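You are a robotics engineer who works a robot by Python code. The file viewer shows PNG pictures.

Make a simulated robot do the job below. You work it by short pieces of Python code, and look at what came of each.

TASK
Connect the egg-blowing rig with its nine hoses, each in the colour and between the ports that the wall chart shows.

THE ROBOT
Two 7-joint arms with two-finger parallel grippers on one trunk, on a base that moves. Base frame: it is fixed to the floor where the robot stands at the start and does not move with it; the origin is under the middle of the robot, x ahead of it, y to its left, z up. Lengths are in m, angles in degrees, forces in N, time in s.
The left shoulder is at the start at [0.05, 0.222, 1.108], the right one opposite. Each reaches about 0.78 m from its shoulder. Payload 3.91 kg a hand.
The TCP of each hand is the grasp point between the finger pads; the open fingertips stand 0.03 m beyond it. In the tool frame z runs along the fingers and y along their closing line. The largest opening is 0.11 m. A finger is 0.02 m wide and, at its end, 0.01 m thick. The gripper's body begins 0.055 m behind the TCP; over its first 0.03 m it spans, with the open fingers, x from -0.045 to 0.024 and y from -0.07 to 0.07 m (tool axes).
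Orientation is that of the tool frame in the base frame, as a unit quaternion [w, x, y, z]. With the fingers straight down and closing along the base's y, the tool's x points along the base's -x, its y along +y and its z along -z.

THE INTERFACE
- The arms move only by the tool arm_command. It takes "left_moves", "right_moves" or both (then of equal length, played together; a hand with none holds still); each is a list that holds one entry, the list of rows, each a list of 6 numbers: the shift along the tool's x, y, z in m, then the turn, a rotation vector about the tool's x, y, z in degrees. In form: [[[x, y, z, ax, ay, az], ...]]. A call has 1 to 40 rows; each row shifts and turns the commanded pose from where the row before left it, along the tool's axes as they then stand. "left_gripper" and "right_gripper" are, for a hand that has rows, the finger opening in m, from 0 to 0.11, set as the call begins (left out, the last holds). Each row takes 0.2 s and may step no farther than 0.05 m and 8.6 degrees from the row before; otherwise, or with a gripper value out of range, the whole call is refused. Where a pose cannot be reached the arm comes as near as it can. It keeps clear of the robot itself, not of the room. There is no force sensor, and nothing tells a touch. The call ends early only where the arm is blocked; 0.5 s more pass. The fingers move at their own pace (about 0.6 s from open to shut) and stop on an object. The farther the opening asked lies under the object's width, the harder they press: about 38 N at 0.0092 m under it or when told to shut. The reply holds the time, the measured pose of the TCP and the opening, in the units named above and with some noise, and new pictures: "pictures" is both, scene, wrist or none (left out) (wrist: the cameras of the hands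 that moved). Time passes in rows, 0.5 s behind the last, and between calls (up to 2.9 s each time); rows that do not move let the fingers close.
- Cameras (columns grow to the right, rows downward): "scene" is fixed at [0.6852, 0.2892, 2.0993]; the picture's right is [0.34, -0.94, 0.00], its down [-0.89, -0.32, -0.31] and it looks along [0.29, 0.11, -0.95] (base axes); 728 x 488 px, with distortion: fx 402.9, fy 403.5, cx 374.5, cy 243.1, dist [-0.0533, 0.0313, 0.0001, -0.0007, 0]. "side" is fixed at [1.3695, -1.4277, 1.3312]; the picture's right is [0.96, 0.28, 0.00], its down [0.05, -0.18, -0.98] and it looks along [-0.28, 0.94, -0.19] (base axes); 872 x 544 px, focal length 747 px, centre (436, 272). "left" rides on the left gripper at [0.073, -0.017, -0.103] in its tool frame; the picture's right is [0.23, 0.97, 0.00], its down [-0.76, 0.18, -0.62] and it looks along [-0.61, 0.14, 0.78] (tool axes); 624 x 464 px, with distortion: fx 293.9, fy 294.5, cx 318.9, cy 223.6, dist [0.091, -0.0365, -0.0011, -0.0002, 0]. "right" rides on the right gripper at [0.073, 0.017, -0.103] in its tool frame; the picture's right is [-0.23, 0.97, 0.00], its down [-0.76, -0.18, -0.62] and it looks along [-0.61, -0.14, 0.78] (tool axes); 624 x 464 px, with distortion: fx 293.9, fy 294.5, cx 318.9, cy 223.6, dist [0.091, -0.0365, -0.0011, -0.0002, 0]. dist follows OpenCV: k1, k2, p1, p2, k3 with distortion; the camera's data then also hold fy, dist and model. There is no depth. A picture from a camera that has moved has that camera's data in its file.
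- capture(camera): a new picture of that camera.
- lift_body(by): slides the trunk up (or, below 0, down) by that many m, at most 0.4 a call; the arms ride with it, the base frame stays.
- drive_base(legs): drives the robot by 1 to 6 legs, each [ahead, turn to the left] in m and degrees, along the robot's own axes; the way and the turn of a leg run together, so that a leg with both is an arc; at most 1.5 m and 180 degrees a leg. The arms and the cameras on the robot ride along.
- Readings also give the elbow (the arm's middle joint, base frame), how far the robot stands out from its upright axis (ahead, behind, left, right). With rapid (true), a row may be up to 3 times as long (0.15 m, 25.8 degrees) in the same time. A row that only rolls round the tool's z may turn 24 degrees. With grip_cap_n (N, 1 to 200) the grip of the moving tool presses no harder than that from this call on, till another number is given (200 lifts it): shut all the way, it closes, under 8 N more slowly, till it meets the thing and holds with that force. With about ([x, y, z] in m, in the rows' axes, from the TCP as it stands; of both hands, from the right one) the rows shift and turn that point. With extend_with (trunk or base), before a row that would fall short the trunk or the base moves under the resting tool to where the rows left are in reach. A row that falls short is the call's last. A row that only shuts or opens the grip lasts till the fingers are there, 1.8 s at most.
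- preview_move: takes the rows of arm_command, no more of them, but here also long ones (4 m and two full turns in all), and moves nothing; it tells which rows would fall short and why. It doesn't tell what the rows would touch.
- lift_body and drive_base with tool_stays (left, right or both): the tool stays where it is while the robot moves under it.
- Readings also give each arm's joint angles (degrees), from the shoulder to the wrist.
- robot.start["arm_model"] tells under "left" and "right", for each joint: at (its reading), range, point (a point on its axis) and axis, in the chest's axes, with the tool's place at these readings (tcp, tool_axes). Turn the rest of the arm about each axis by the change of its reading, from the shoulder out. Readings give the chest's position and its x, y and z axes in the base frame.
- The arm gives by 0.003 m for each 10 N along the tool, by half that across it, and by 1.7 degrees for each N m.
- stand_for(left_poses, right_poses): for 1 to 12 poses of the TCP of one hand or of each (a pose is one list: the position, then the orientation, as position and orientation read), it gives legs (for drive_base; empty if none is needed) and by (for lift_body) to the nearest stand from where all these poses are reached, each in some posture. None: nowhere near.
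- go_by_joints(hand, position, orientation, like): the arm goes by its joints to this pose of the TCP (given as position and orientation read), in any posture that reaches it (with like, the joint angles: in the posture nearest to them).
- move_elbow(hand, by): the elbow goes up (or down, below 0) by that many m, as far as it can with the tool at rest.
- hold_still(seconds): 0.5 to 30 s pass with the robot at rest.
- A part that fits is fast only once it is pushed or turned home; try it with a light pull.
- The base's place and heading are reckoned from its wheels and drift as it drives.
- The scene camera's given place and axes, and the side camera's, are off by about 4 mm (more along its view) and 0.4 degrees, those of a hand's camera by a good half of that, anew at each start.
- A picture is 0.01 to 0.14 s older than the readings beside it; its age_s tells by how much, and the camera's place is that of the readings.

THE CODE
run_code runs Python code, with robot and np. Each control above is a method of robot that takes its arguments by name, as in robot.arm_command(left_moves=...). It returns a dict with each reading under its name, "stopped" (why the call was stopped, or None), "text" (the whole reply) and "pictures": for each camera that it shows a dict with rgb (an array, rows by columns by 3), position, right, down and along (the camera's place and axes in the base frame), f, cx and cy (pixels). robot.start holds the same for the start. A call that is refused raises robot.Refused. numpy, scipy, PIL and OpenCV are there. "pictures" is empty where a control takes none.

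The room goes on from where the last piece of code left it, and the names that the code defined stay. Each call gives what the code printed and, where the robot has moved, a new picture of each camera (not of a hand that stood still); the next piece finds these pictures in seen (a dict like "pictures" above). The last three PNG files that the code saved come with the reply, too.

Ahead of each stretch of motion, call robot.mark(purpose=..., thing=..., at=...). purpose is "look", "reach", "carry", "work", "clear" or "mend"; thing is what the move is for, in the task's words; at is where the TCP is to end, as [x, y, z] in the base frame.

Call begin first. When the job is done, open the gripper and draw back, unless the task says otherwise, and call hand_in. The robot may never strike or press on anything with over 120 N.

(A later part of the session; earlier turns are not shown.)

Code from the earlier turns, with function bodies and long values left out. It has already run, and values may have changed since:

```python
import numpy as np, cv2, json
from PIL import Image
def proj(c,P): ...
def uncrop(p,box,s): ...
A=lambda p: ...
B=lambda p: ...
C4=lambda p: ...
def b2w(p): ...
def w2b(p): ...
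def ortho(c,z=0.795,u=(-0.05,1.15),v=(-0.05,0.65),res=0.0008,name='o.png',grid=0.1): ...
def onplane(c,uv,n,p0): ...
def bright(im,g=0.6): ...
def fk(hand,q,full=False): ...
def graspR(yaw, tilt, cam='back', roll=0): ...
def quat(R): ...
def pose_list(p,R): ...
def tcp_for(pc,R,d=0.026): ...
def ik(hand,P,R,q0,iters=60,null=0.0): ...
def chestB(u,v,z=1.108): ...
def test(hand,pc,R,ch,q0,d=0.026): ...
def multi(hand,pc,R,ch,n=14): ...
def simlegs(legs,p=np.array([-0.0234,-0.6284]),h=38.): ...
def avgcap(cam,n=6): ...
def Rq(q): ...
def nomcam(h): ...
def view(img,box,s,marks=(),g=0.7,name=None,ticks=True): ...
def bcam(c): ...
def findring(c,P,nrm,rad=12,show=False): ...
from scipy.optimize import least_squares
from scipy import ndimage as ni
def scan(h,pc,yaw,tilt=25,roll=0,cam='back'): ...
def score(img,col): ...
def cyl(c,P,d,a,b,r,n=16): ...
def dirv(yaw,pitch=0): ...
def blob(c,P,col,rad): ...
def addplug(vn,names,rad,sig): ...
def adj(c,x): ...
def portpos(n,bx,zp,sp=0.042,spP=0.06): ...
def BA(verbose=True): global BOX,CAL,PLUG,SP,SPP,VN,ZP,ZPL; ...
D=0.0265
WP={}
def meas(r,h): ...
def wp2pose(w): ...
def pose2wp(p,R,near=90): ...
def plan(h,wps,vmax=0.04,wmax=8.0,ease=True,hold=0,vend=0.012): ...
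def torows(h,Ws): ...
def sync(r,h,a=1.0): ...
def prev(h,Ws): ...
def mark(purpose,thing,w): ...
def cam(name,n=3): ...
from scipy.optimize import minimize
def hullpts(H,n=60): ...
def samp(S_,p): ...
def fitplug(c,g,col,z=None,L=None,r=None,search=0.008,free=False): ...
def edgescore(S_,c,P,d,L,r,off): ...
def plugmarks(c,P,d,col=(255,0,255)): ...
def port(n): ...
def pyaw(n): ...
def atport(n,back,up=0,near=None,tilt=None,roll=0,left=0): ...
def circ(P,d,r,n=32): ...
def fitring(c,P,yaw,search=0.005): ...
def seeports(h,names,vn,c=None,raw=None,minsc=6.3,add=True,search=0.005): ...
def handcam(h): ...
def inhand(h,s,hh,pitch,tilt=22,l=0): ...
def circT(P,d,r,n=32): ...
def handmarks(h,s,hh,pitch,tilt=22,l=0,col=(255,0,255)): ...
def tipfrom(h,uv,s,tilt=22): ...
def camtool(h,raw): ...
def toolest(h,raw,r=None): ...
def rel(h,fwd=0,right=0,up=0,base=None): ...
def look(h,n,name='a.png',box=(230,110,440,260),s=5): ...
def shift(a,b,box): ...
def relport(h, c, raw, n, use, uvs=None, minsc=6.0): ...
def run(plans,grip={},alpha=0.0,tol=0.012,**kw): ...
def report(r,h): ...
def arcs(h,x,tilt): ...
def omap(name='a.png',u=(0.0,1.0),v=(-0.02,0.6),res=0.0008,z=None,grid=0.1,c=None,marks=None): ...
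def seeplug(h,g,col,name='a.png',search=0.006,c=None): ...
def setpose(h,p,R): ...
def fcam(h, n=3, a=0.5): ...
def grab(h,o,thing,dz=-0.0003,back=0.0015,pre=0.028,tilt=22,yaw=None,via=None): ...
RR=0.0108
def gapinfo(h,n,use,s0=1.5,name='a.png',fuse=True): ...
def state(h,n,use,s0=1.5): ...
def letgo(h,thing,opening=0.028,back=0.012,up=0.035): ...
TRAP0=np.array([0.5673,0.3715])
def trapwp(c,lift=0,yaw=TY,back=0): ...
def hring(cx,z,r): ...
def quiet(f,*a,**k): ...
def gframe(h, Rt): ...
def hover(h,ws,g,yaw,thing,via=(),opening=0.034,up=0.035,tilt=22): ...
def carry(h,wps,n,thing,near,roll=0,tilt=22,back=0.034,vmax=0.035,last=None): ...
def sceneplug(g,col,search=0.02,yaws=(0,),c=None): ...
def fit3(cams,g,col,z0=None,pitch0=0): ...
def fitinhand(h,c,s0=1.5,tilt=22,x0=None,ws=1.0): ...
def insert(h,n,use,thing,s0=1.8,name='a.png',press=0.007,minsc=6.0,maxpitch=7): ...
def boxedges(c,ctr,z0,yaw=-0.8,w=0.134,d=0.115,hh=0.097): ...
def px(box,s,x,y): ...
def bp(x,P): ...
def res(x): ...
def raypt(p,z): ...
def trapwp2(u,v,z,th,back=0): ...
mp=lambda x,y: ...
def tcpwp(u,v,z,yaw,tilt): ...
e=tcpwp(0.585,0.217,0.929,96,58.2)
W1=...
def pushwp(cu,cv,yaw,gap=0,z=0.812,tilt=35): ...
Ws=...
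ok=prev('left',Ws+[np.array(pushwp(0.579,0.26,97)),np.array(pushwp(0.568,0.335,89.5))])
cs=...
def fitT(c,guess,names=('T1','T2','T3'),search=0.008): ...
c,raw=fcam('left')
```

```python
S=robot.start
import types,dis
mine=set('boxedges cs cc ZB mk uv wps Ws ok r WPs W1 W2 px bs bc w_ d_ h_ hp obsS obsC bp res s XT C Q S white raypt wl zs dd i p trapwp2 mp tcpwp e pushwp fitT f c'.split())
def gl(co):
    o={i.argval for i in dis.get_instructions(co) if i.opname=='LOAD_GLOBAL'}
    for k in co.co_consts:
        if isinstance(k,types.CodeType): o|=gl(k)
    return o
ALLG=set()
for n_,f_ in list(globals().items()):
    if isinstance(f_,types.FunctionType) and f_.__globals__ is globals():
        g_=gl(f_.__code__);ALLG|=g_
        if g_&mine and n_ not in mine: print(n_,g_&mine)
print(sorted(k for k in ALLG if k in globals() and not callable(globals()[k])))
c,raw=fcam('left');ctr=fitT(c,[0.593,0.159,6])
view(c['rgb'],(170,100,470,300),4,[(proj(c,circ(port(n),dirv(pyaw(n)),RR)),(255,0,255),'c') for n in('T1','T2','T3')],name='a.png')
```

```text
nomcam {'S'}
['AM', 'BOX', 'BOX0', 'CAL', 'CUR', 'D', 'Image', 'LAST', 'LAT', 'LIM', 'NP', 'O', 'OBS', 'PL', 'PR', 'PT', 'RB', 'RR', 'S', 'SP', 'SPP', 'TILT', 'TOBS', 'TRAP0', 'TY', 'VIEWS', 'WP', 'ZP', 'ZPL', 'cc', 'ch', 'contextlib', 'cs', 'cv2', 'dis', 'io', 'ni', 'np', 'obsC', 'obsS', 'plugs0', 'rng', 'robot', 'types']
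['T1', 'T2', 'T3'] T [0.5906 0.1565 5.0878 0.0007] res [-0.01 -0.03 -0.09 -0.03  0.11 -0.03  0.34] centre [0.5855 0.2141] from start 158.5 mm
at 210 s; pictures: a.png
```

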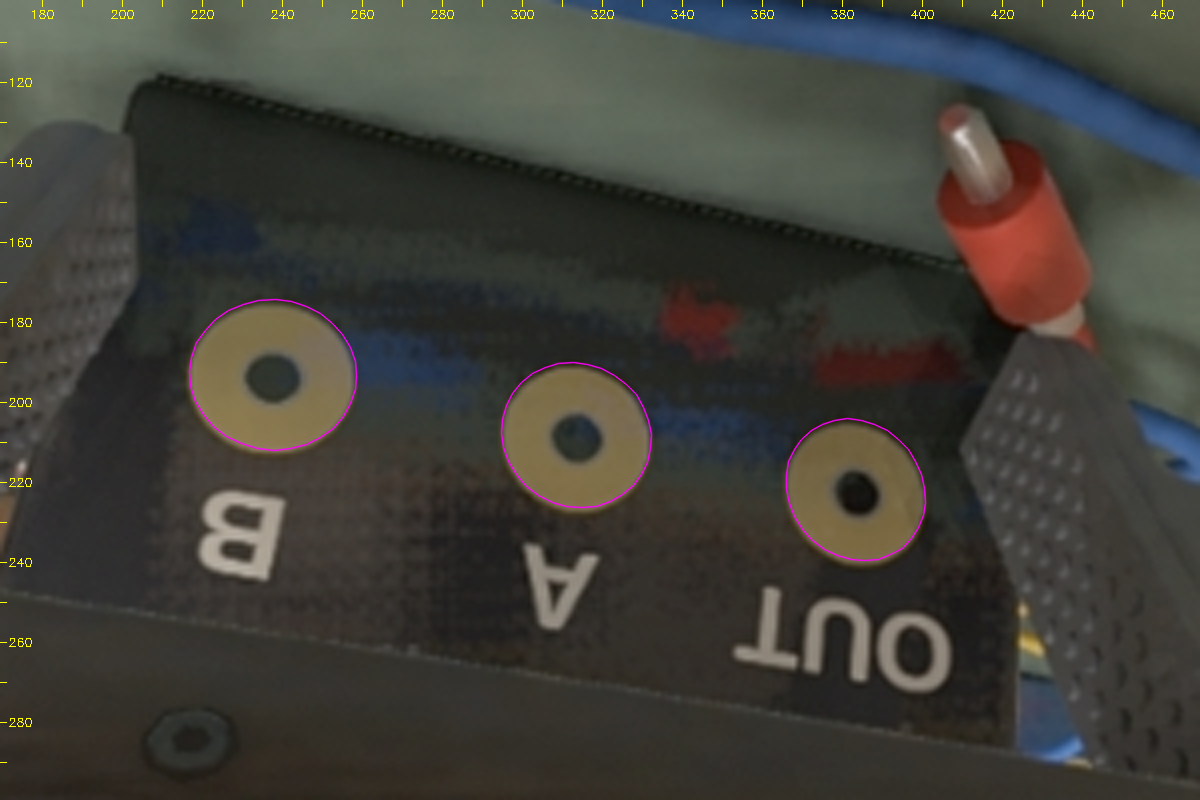

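```python
mark('carry','trap (slide it back to its place)',pushwp(0.5675,0.33,89.3))
W1=plan('left',[pushwp(0.5857,0.2152,95.2,0.002)],vmax=0.008,vend=0.004)
WPs=WP['left'].copy();WP['left']=np.array(W1[-1])
W2=plan('left',[pushwp(0.5825,0.232,96),pushwp(0.576,0.265,96),pushwp(0.5705,0.30,93)],vmax=0.009,vend=0.004);WP['left']=WPs
r=run({'left':W1+W2},{'left':0.103},tol=0.02)
c,raw=cam('left');ctr=fitT(c,[0.574,0.237,3],search=0.01)
omap('a.png',(0.4,0.85),(0.1,0.5),0.0004,grid=0.05)
cs=cam('side',6)[0];view(cs['rgb'],(430,275,580,380),8,g=0.5,name='b.png')
```

```text
left t 212.5 G [0.5774 0.2229 0.8143] err [ 3.2 -7.4 -0.2] deg [-1.4 -0.  -0.4] w 0.1033 q [90, -4, -111, 94, 55, -79, 112] cz 1.1066 
['T1', 'T2', 'T3'] T [0.5787 0.2344 2.5461 0.    ] res [-0.01 -0.04  0.03  0.05 -0.01 -0.01  0.01] centre [0.5761 0.2922] from start 79.8 mm
at 213 s; pictures: scene, left, side, a.png, b.png
```

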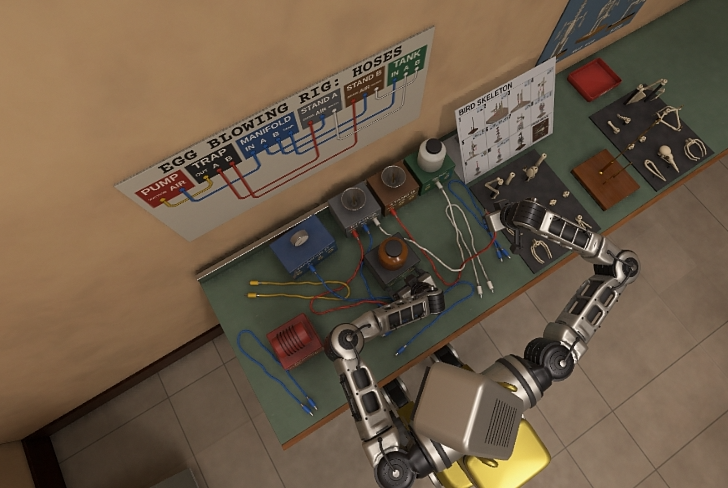

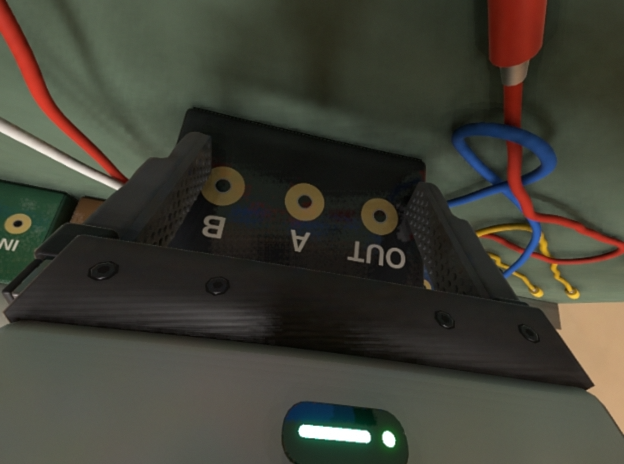

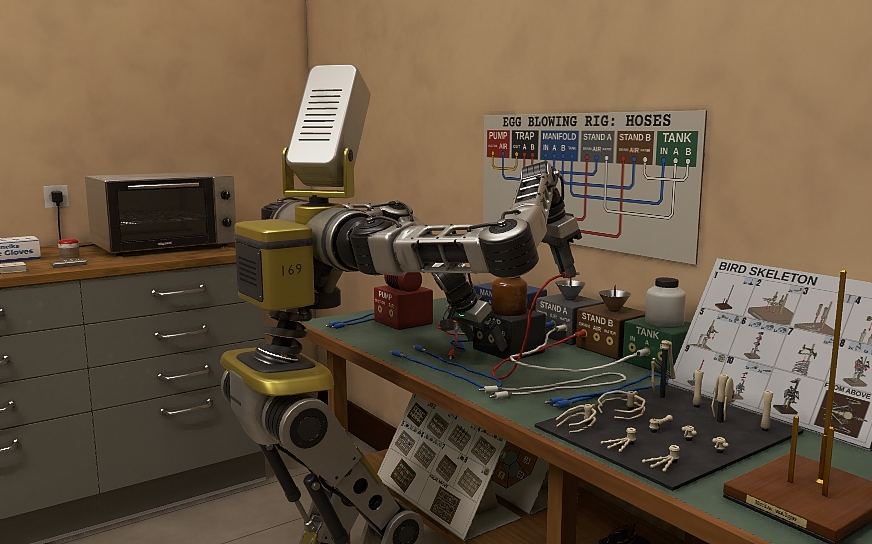

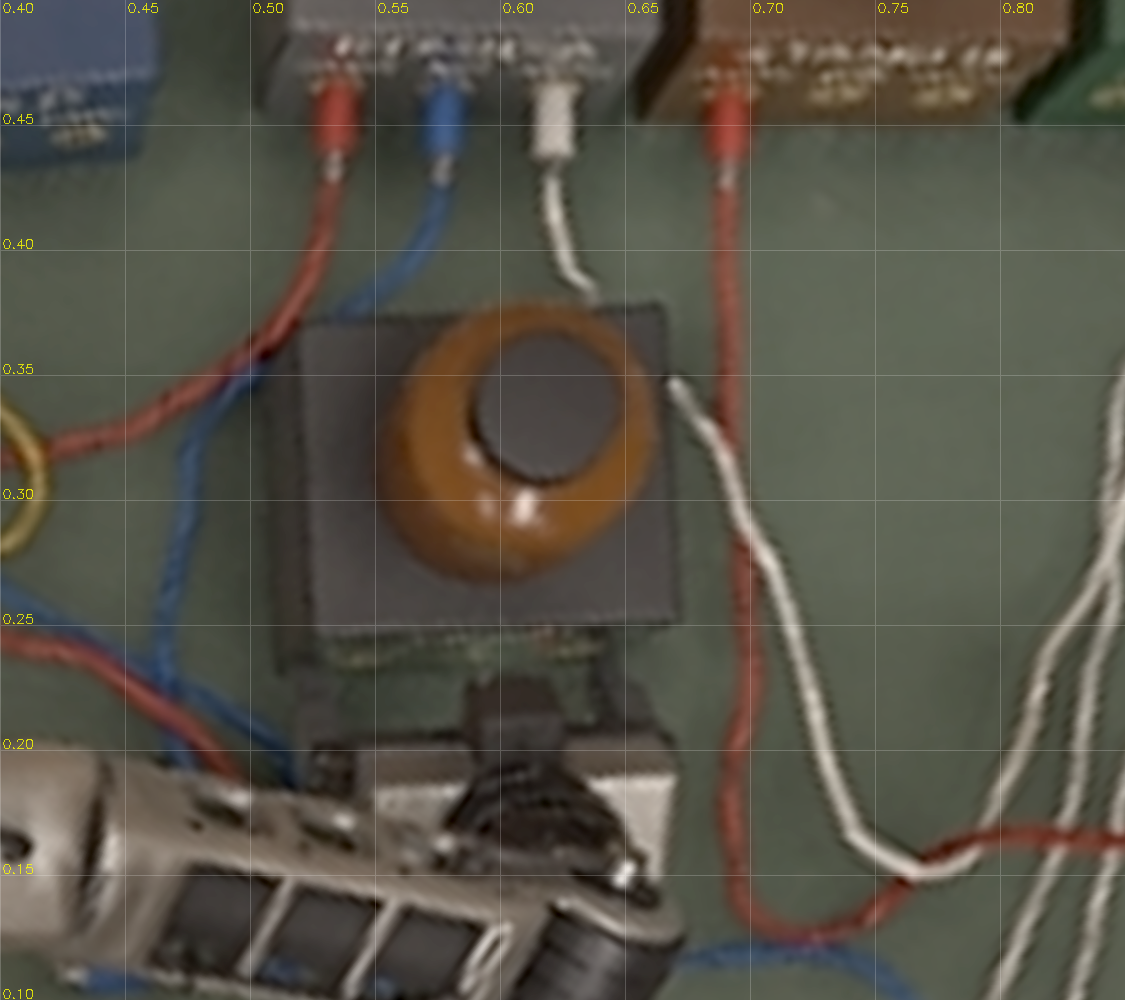

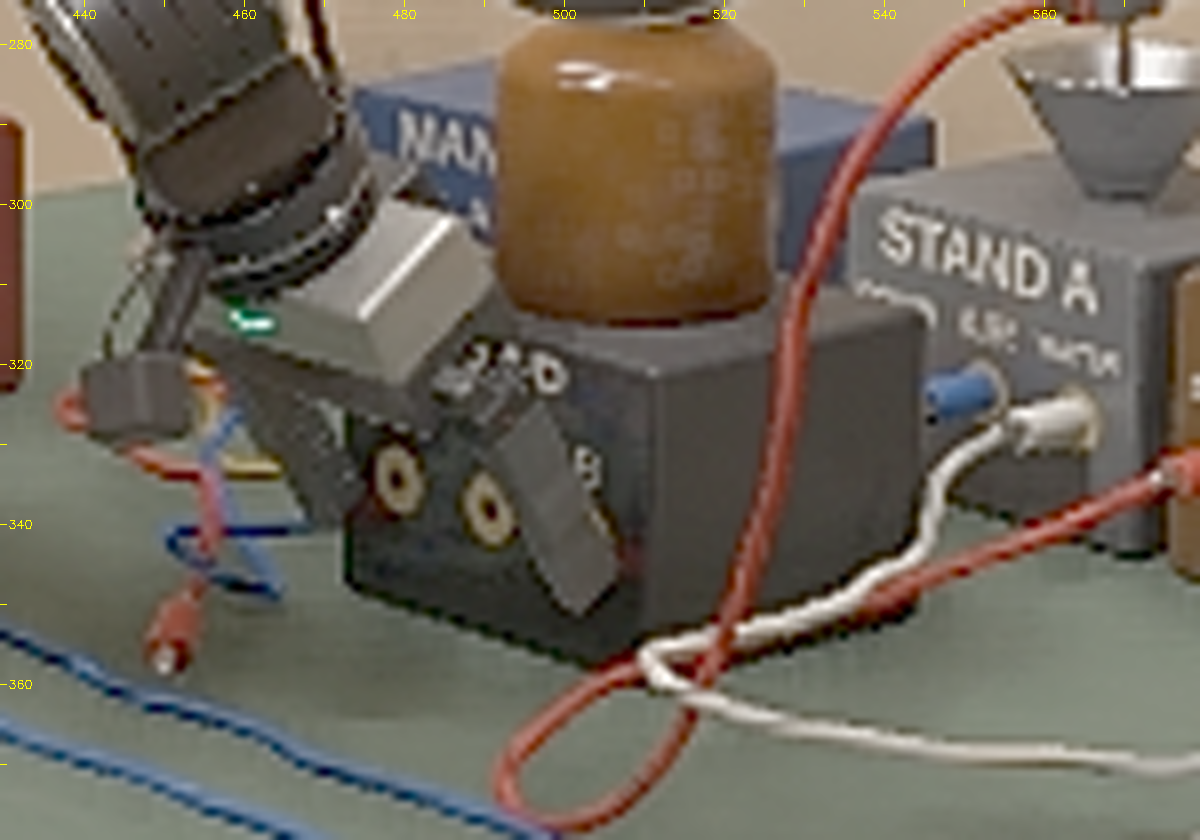

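```python
r=run({'left':plan('left',[pushwp(0.5705,0.32,91.2),pushwp(0.571,0.338,89.7)],vmax=0.007,vend=0.003)},tol=0.02)
c,raw=cam('left');ctr=fitT(c,[0.574,0.272,-0.5],search=0.01)
omap('a.png',(0.4,0.85),(0.1,0.5),0.0004,grid=0.05)
cs=cam('side',6)[0];view(cs['rgb'],(450,275,600,380),8,g=0.5,name='b.png')
```

```text
left t 214.1 G [0.5749 0.256  0.8145] err [  4.3 -12.2   0. ] deg [-1.5  0.3 -0.3] w 0.1033 q [90, -2, -111, 89, 55, -74, 103] cz 1.1066 
['T1', 'T2', 'T3'] T [ 0.5748  0.27   -0.4297  0.0011] res [-0.04 -0.06 -0.11 -0.04  0.16 -0.04  0.56] centre [0.5752 0.3278] from start 44.4 mm
at 215 s; pictures: scene, left, side, a.png, b.png
```

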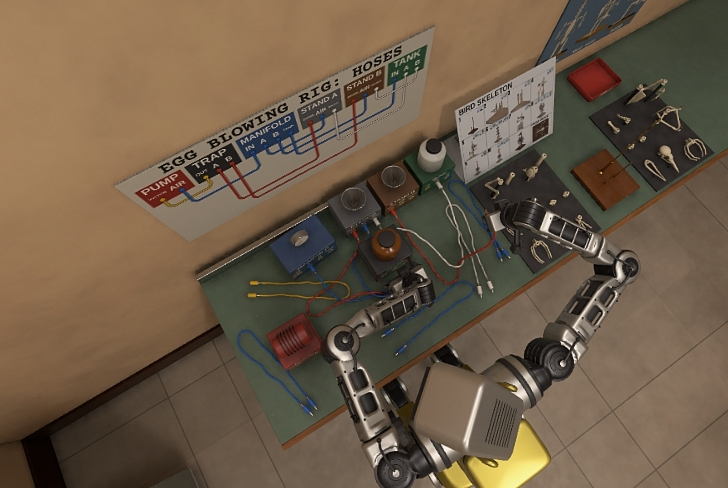

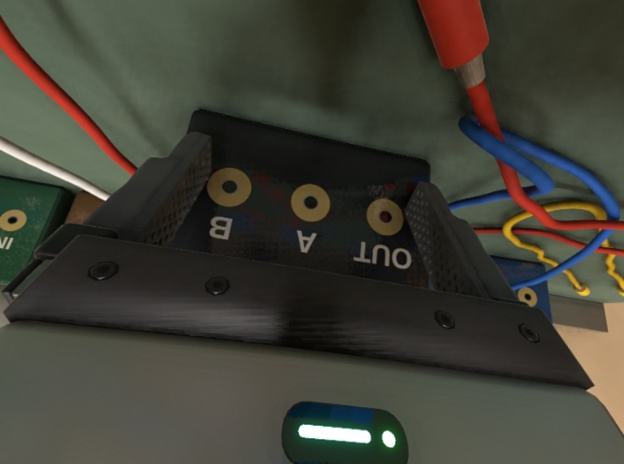

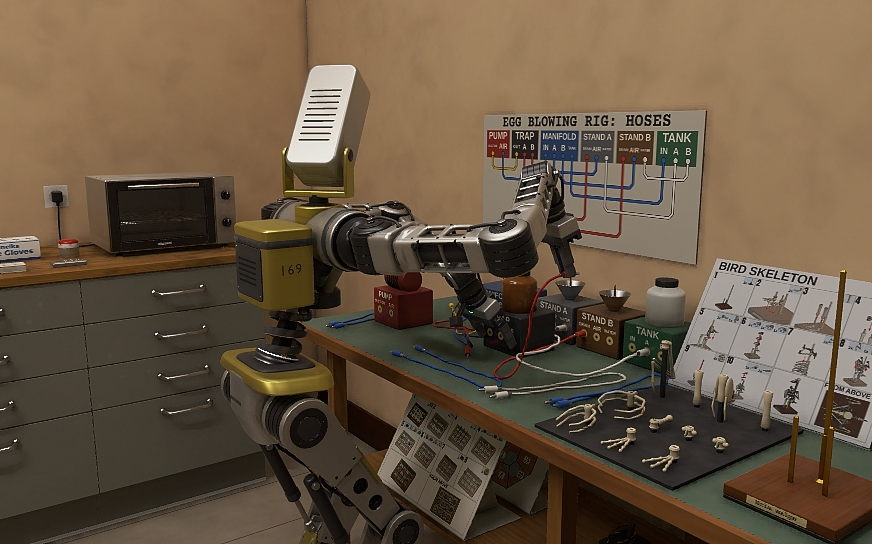

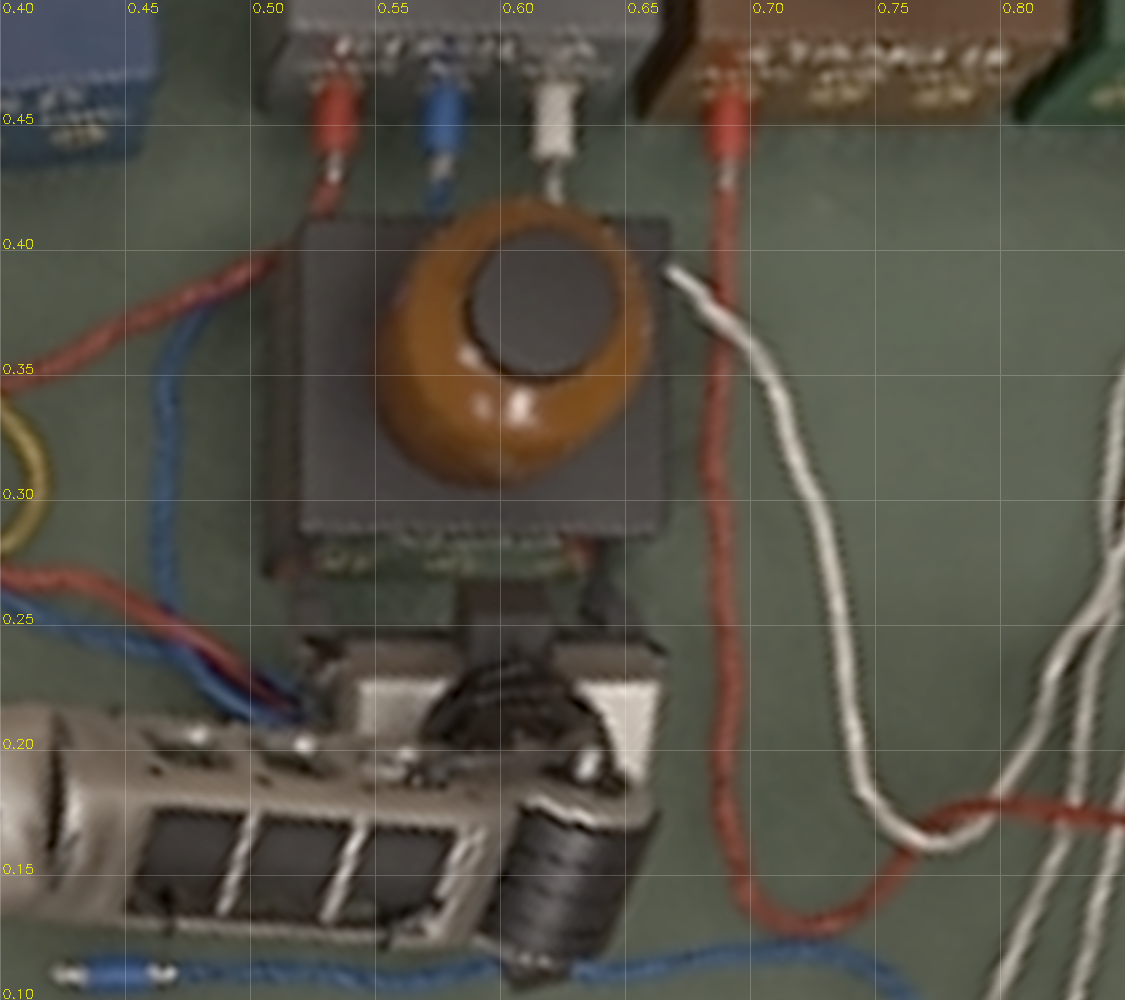

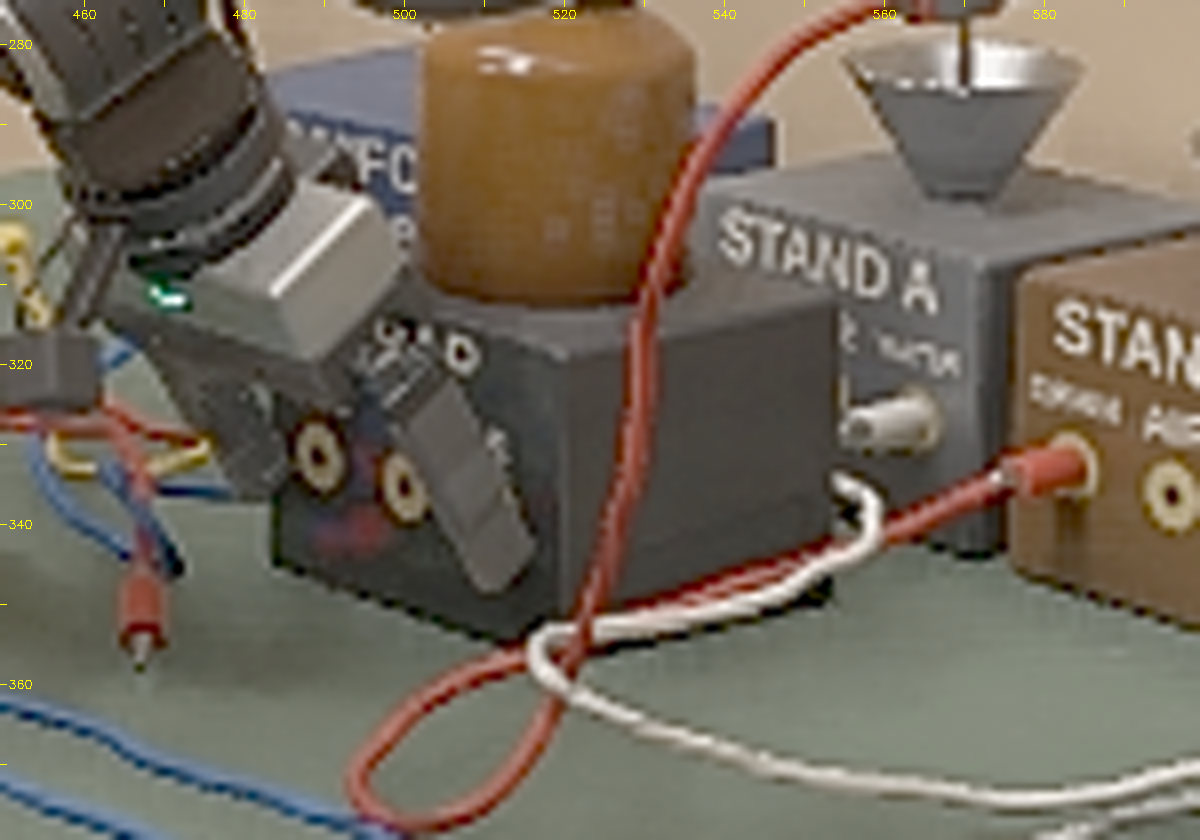

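```python
cl,_=cam('left',3);cs=cam('side',6)[0]
def ray(c,uv):
    f=lambda x:proj(c,c['position']+c['along']+x[0]*c['right']+x[1]*c['down'])[0]-uv
    x=least_squares(f,[0,0]).x;d=c['along']+x[0]*c['right']+x[1]*c['down'];return d/np.linalg.norm(d)
def onz(c,uv,z):
    d=ray(c,np.array(uv,float));return c['position']+d*(z-c['position'][2])/d[2]
def tri(obs): 
    s=least_squares(lambda P:np.hstack([proj(c,P)[0]-uv for c,uv in obs]),[0.5,0.2,0.8],x_scale=1e-3);return s.x.round(4),s.fun.round(1)
print(tri([(cl,(464,55)),(cs,(467.3,347))]),onz(cl,(464,55),ZPL),onz(cs,(467.3,347),ZPL),onz(cs,(467.3,357.5),ZPL))
print(onz(cl,(445,5),ZPL),onz(cl,(474,88),ZPL))
view(cs['rgb'],(435,315,495,365),16,g=0.5,name='a.png')
```

```text
(array([0.5408, 0.1915, 0.7964]), array([-0. ,  0. , -0.1,  0. ])) [0.5365 0.1975 0.7888] [0.5207 0.208  0.7888] [0.5889 0.1535 0.7888]
[0.5519 0.1844 0.7888] [0.5241 0.2091 0.7888]
at 215 s; pictures: a.png
```

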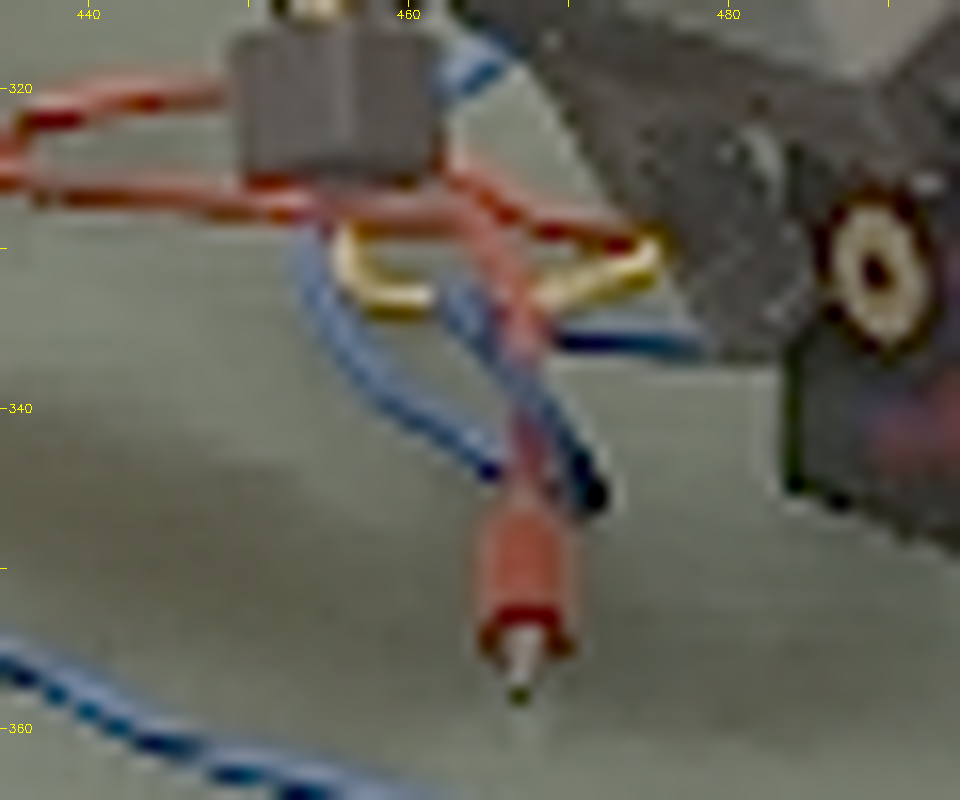

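```python
def handpts(h,w):
    P=[]
    def bx(x0,x1,y0,y1,z0,z1,n=(4,4,3)): P.extend([[x,y,z] for x in np.linspace(x0,x1,n[0]) for y in np.linspace(y0,y1,n[1]) for z in np.linspace(z0,z1,n[2])])
    for s_ in(1,-1):
        for z,t in((0.03,0.01),(0.0,0.014),(-0.03,0.02),(-0.055,0.028)): bx(-0.01,0.01,s_*w/2,s_*(w/2+t),z,z,(2,2,1))
    nf=len(P)
    bx(-0.045,0.024,-0.07,0.07,-0.085,-0.055,(5,9,3));bx(-0.04,0.03,-0.07,0.07,-0.115,-0.085,(4,9,2));bx(-0.062,-0.04,-0.016,0.016,-0.11,-0.07,(2,3,3))
    y=-0.017 if h=='left' else 0.017;bx(0.055,0.093,y-0.022,y+0.022,-0.125,-0.09,(3,3,3))
    for z in np.arange(-0.27,-0.11,0.02):
        for a in np.arange(0,6.28,0.52): P.append([0.046*np.cos(a),0.046*np.sin(a),z])
    return np.array(P),nf
def obstacles():
    ob=[]
    for k,hw in(('T',0.067),('M',0.088),('A',0.069),('B',0.069),('K',0.069),('P',0.067)):
        b=BOX[k];c=b[:2]+0.059*dirv(90+b[2])[:2];ob.append((k,'b',c,b[2],hw,0.059,0.879))
        if k=='T': ob+=[('Tbottle','c',c,0.044,0.975),('Tcap','c',c,0.028,1.0)]
        if k=='K': ob+=[('Kbottle','c',c,0.046,0.99),('Kcap','c',c,0.028,1.01)]
        if k in'AB': ob.append((k+'funnel','c',c,0.042,0.95))
        if k=='M': ob.append(('gauge','c',c,0.03,0.96))
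        if k=='P': ob.append(('motor','b',c,b[2],0.05,0.037,0.95))
    return ob
def clear(h,Ws,w=0.03,show=0.03):
    P,nf=handpts(h,w);best={}
    for i,W in enumerate(Ws):
        p,R=wp2pose(W);X=p+P@R.T
        for o in obstacles():
            q=X[:,:2]-o[2]
            if o[1]=='b':
                a=np.radians(o[3]);d=np.stack([abs(q@[np.cos(a),np.sin(a)])-o[4],abs(q@[-np.sin(a),np.cos(a)])-o[5],X[:,2]-o[6]],1)
            else: d=np.stack([np.linalg.norm(q,axis=1)-o[3],X[:,2]-o[4]],1)
            sd=np.linalg.norm(np.maximum(d,0),axis=1)+np.minimum(d.max(1),0)
            for part,sl in(('finger',slice(0,nf)),('body',slice(nf,None))):
                j=np.argmin(sd[sl]);m=sd[sl][j]
                if m<best.get((o[0],part),(9,))[0]: best[(o[0],part)]=(m,i,P[sl][j])
    print('clear:',{k:(round(v[0]*1e3),v[1],v[2].round(3).tolist()) for k,v in best.items() if v[0]<show},'of',len(Ws));return min(v[0] for v in best.values())
g=np.array([0.550,0.184,-39]);d=dirv(g[2])
wps=[rel('left',-0.028,up=0.004),[0.566,0.205,0.85,70,28,0],[0.556,0.18,0.865,10,14,0],[0.5485,0.185,0.832,-39,8,0]]
Ws=plan('left',wps);wl=np.array([0.549,0.185,0.793,-39,8,0])
clear('left',Ws[1:]+[wl],0.06);prev('left',Ws+[wl])
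```

```text
clear: {('T', 'finger'): (26, 0, [-0.01, 0.04, 0.03]), ('T', 'body'): (9, 18, [0.024, 0.07, -0.055]), ('Tbottle', 'body'): (18, 18, [0.03, 0.07, -0.115])} of 19
preview 20 every row is in reach
at 215 s; pictures: scene, side
```

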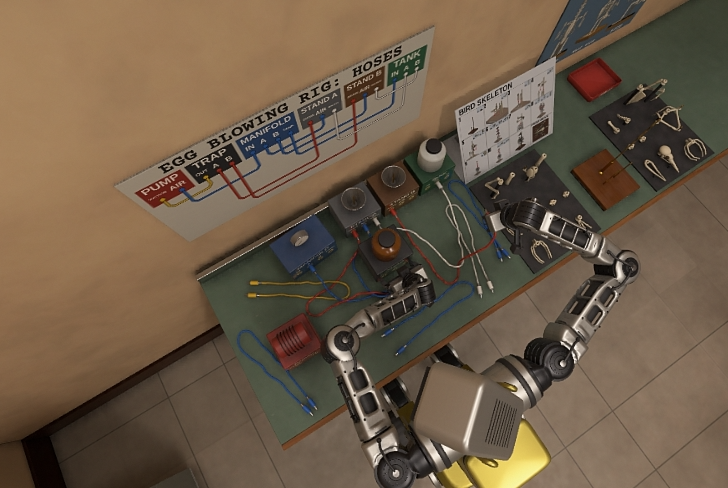

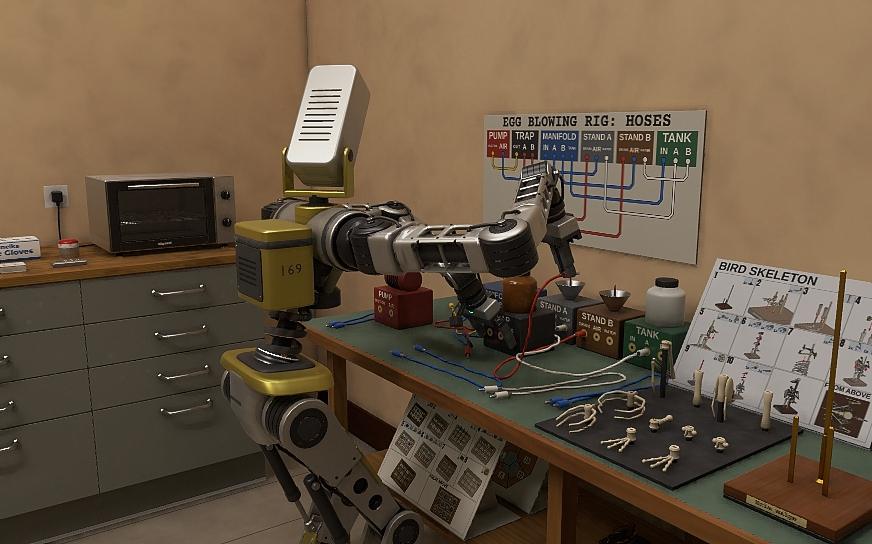

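```python
mark('clear','trap',wps[0])
r=run({'left':plan('left',[wps[0]],vend=0.008)})
c,raw=fcam('left');ctr=fitT(c,BOX['T'],search=0.006)
cl=c;cs=cam('side',6)[0]
P,yw,pt=fit3([(cl,1),(cs,0.6)],g,'r',0.793,-15)
omap('b.png',(0.2,0.85),(0.1,0.5),0.0005,grid=0.05)
```

```text
left t 216.1 G [0.5705 0.241  0.8191] err [-0.   0.2  0.2] deg [-0.  -0.1 -0.2] w 0.1033 q [90, -2, -111, 94, 53, -76, 108] cz 1.1068 
['T1', 'T2', 'T3'] T [ 0.5741  0.2688 -0.7156 -0.0001] res [ 0.03  0.03 -0.04 -0.    0.01 -0.01 -0.05] centre [0.5749 0.3265] from start 45.6 mm
P [0.5466 0.1861 0.7891] yaw -44.1 pitch -1.1 score 10.3
at 216 s; pictures: scene, left, side, a.png, b.png
```

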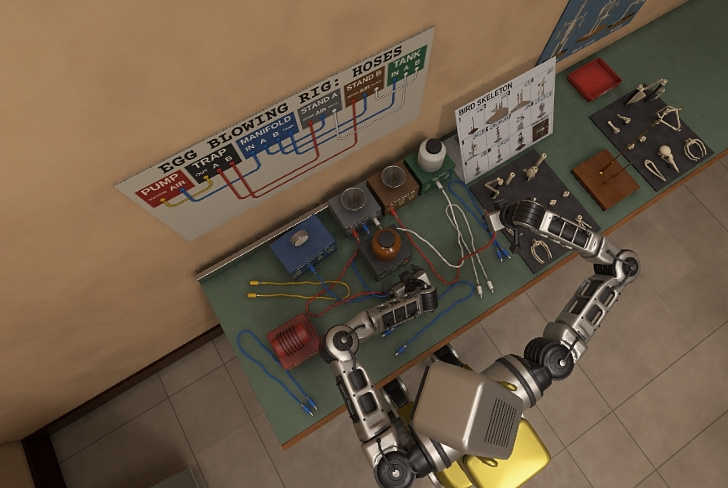

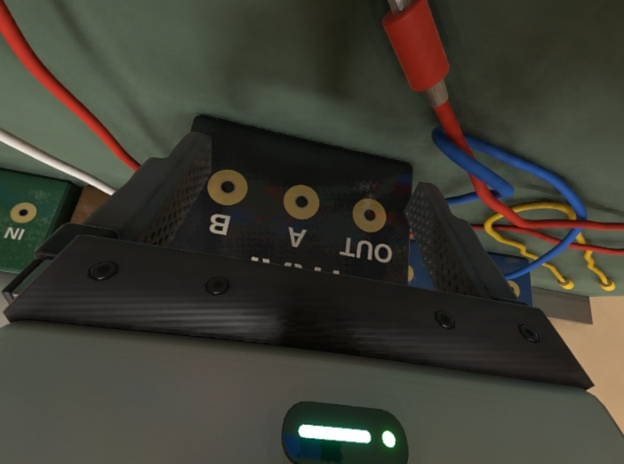

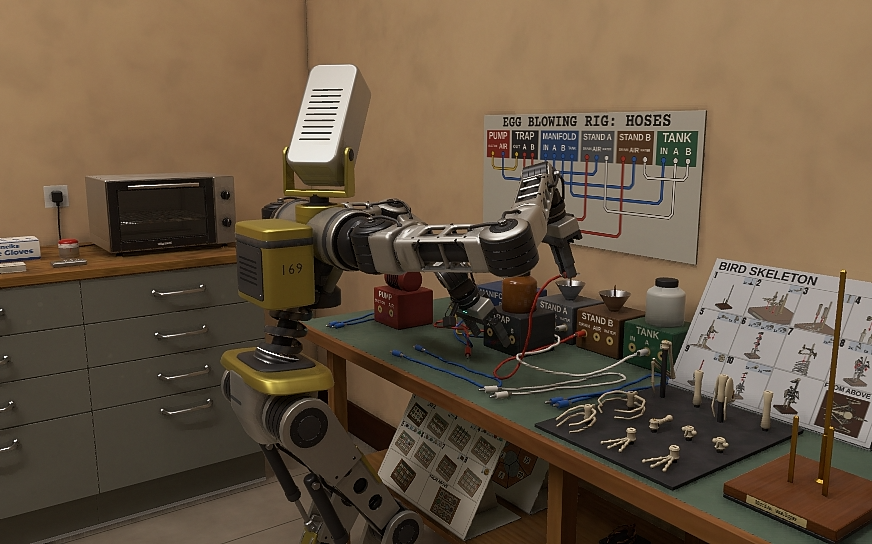

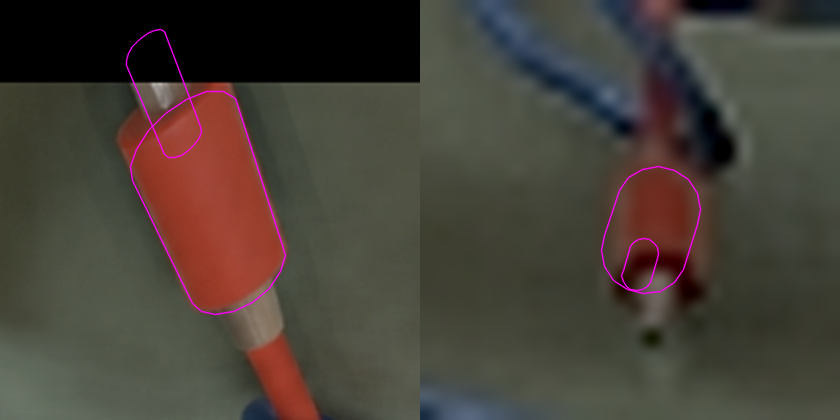

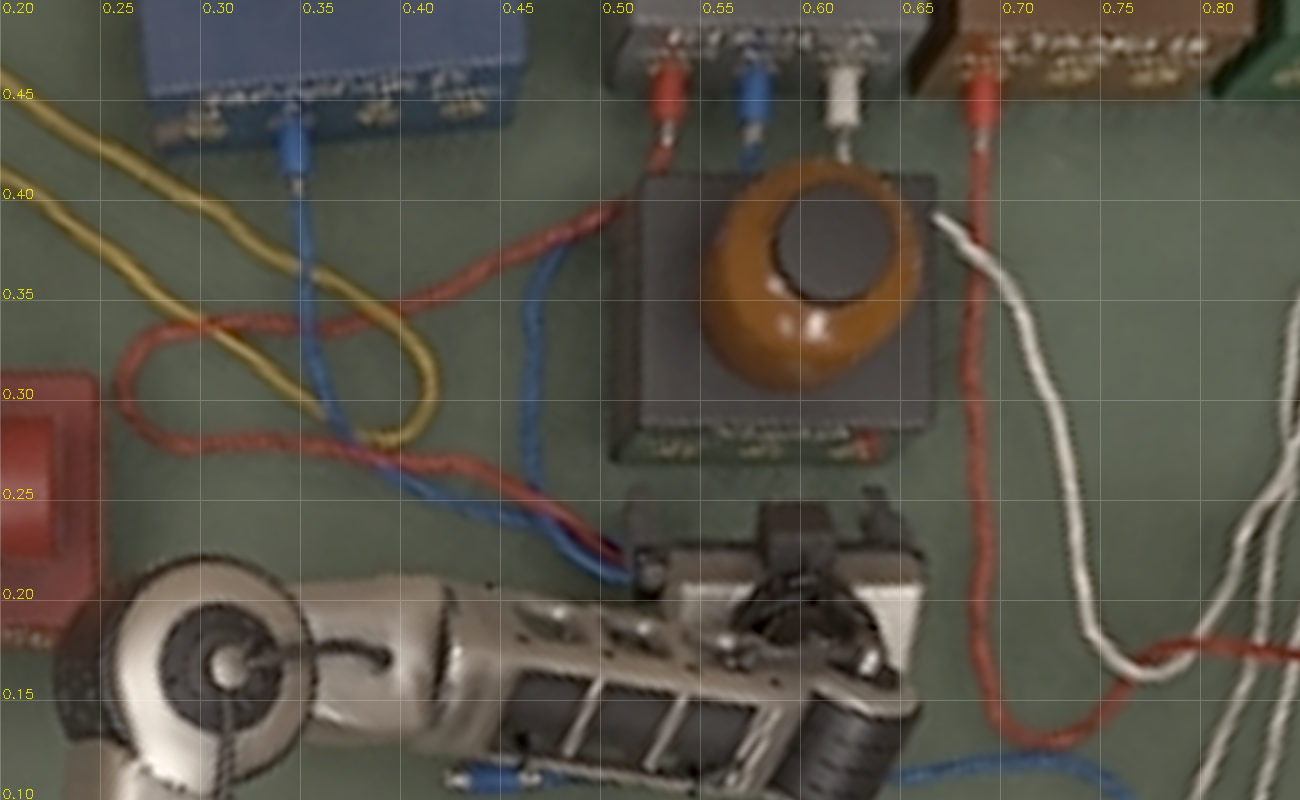

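```python
cc=cam('scene',8)[0];im0=robot.start['pictures']['scene']['rgb']
def capfit(img,g,z=0.993):
    I=ni.gaussian_filter(img[...,0].astype(float)-img[...,2].astype(float),0.6);a=np.linspace(0,6.283,60)
    def f(x):
        t=0
        for rr,sg in((x[2]+0.003,1),(x[2]-0.003,-1)):
            t+=sg*samp(I,proj(cc,np.stack([x[0]+rr*np.cos(a),x[1]+rr*np.sin(a),z+0*a],1))).mean()
        return -t
    st=[[g[0]+i,g[1]+j,0.025] for i in np.arange(-.01,.011,.002) for j in np.arange(-.01,.011,.002)];x=np.array(min(st,key=f))
    s=minimize(f,x,method='Nelder-Mead',options=dict(initial_simplex=np.vstack([x,x+np.eye(3)*.001]),xatol=1e-5));return s.x
k0=capfit(im0,TRAP0);k1=capfit(cc['rgb'],ctr);print(k0.round(4),k1.round(4),np.linalg.norm(k1[:2]-k0[:2]))
a=np.linspace(0,6.283,60);cm=lambda k:[(proj(cc,np.stack([k[0]+k[2]*np.cos(a),k[1]+k[2]*np.sin(a),0.993+0*a],1)),(0,255,255),'c')]
Image.fromarray(np.hstack([view(im0,(345,205,425,285),7,cm(k0)),view(cc['rgb'],(345,205,425,285),7,cm(k1))])).save('b.png')
P,yw,pt=fit3([(cl,1),(cs,1)],[0.551,0.183,-40],'r',0.795,-20)
```

```text
[0.5638 0.3661 0.0261] [0.5721 0.3215 0.026 ] 0.04544953600747736
P [0.5466 0.186  0.7894] yaw -44.4 pitch 0.1 score 12.1
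at 216 s; pictures: b.png, a.png
```

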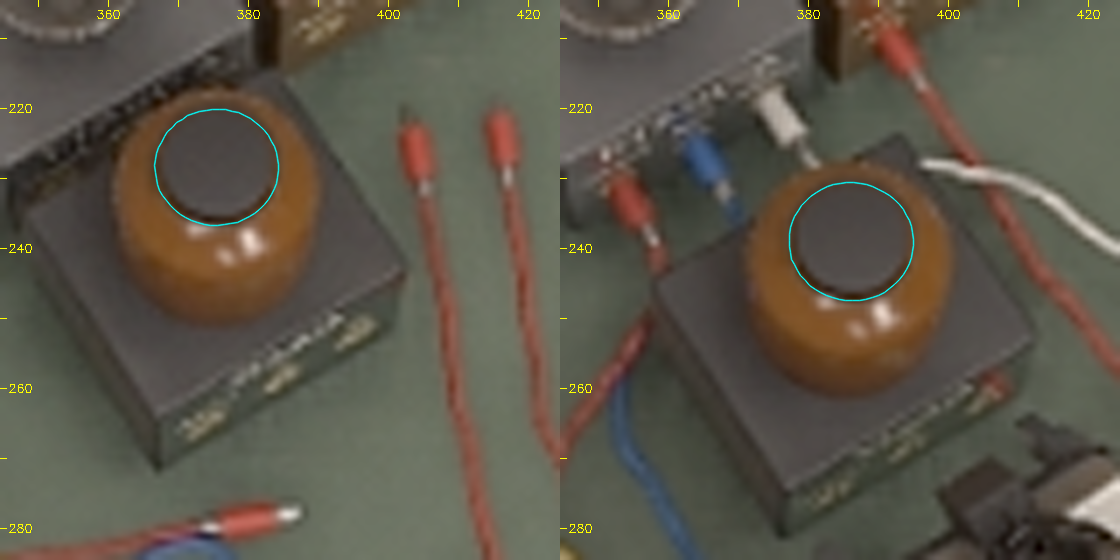

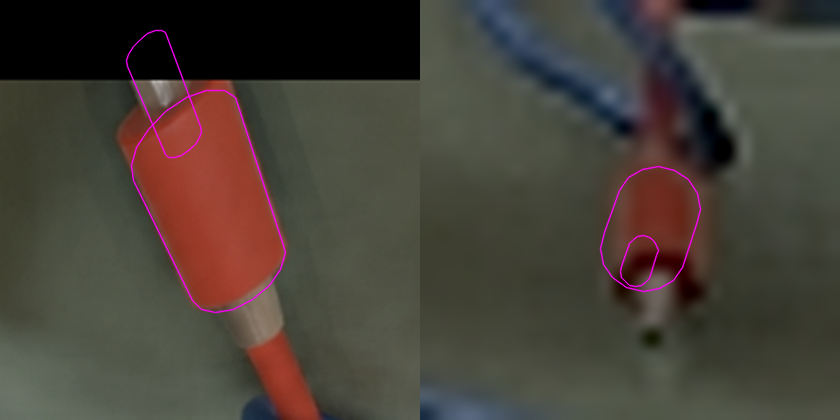

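```python
Ws=plan('left',wps[1:]);clear('left',Ws+[wl],0.06)
assert prev('left',Ws+[wl])
mark('reach','red hose plug (Trap A - Stand A DRAIN)',wl)
r=run({'left':Ws},{'left':0.03})
c,raw=fcam('left');cs=cam('side',6)[0]
P,yw,pt=fit3([(c,1),(cs,0.6)],[0.55,0.184,-40],'r',0.793,-17)
```

```text
clear: {('T', 'finger'): (25, 17, [0.01, 0.058, -0.055]), ('T', 'body'): (7, 17, [0.024, 0.07, -0.055]), ('Tbottle', 'body'): (17, 17, [0.03, 0.07, -0.115])} of 18
preview 18 every row is in reach
left t 220.1 G [0.549  0.1833 0.8328] err [ 0.5 -1.6  0.8] deg [-0.2  0.1 -0.2] w 0.0301 q [92, 7, -103, 86, 99, -72, -52] cz 1.1069 
P [0.5472 0.1839 0.7924] yaw -38.9 pitch -16.1 score 10.4
at 220 s; pictures: scene, left, side, a.png
```

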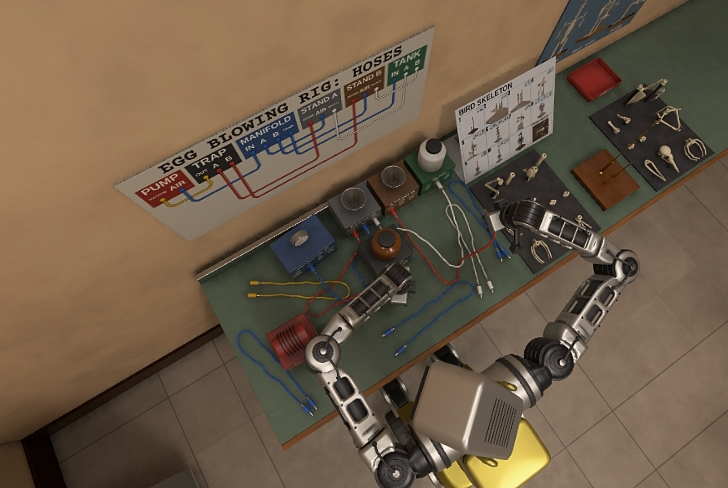

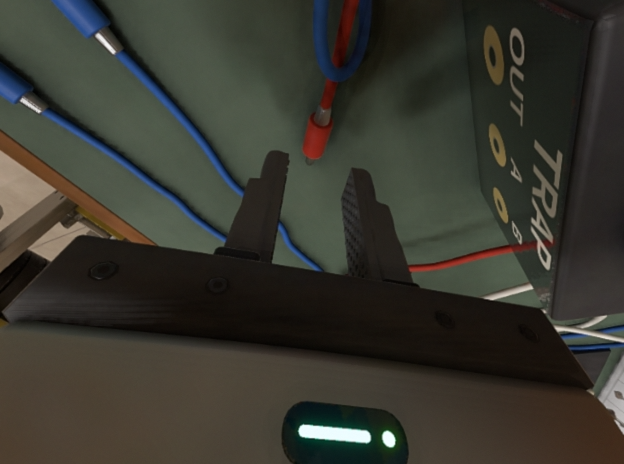

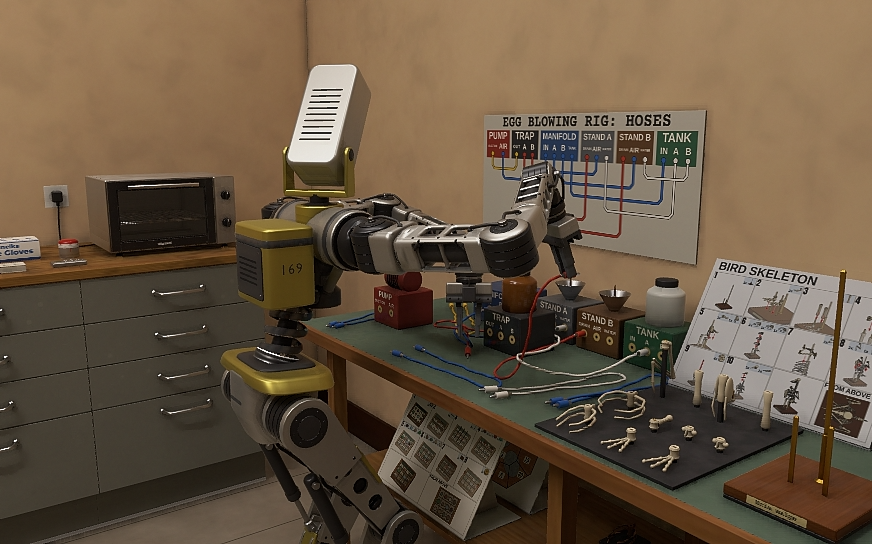

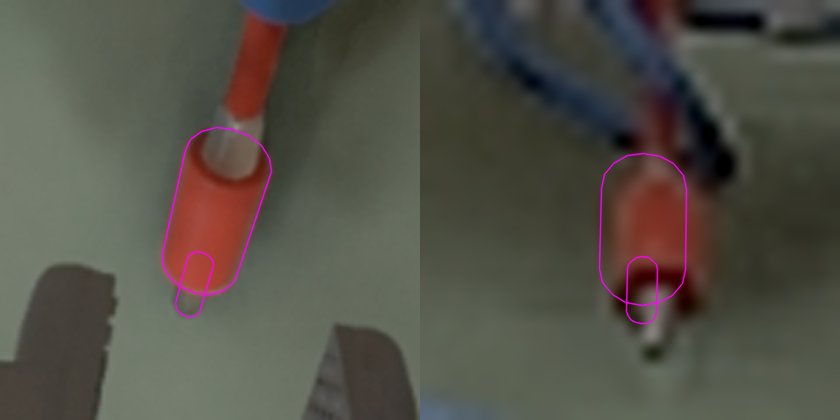

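```python
th='red hose plug (Trap A - Stand A DRAIN)'
clear('left',[[0.546,0.185,0.7922,-39,6,0]],0.026)
r=grab('left',[P[0],P[1],yw],th,dz=P[2]-ZPL-0.0003,pre=0.026,tilt=6)
wps=[[0.556,0.174,0.822,-35,9,0],[0.585,0.152,0.855,10,17,0],[0.585,0.168,0.858,60,22,0]]
Ws=plan('left',wps+[atport('T2',0.059,0.02,90),atport('T2',0.034,0.0015,90)]);clear('left',Ws+[atport('T2',0.012,0,90)],0.012)
r=carry('left',wps,'T2',th,90)
```

```text
clear: {('T', 'body'): (9, 0, [0.024, 0.07, -0.055]), ('Tbottle', 'body'): (19, 0, [0.03, 0.07, -0.115])} of 1
left t 221.5 G [0.5474 0.1842 0.7916] err [ 1.5 -0.7 -0.5] deg [ 0.2  0.2 -0.1] w 0.0261 q [88, 6, -107, 84, 94, -69, -50] cz 1.1069 
left t 222.1 G [0.5475 0.1842 0.7916] err [ 1.5 -0.7 -0.5] deg [ 0.2  0.1 -0.1] w 0.0126 q [88, 6, -107, 84, 94, -69, -50] cz 1.1069 
clear: {('T', 'finger'): (1, 20, [-0.01, 0.006, 0.03]), ('T', 'body'): (13, 0, [0.024, 0.07, -0.055]), ('Tbottle', 'finger'): (17, 20, [-0.01, 0.006, 0.03]), ('Tbottle', 'body'): (6, 20, [-0.062, 0.0, -0.07]), ('Tcap', 'body'): (22, 20, [-0.062, 0.0, -0.07])} of 21
preview 22 every row is in reach
left t 226.7 G [0.5739 0.2348 0.8239] err [ 0.3 -0.1  0.9] deg [0.2 0.2 0.1] w 0.0127 q [92, -2, -108, 88, 70, -73, 96] cz 1.104
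at 227 s; pictures: scene, left, side
```

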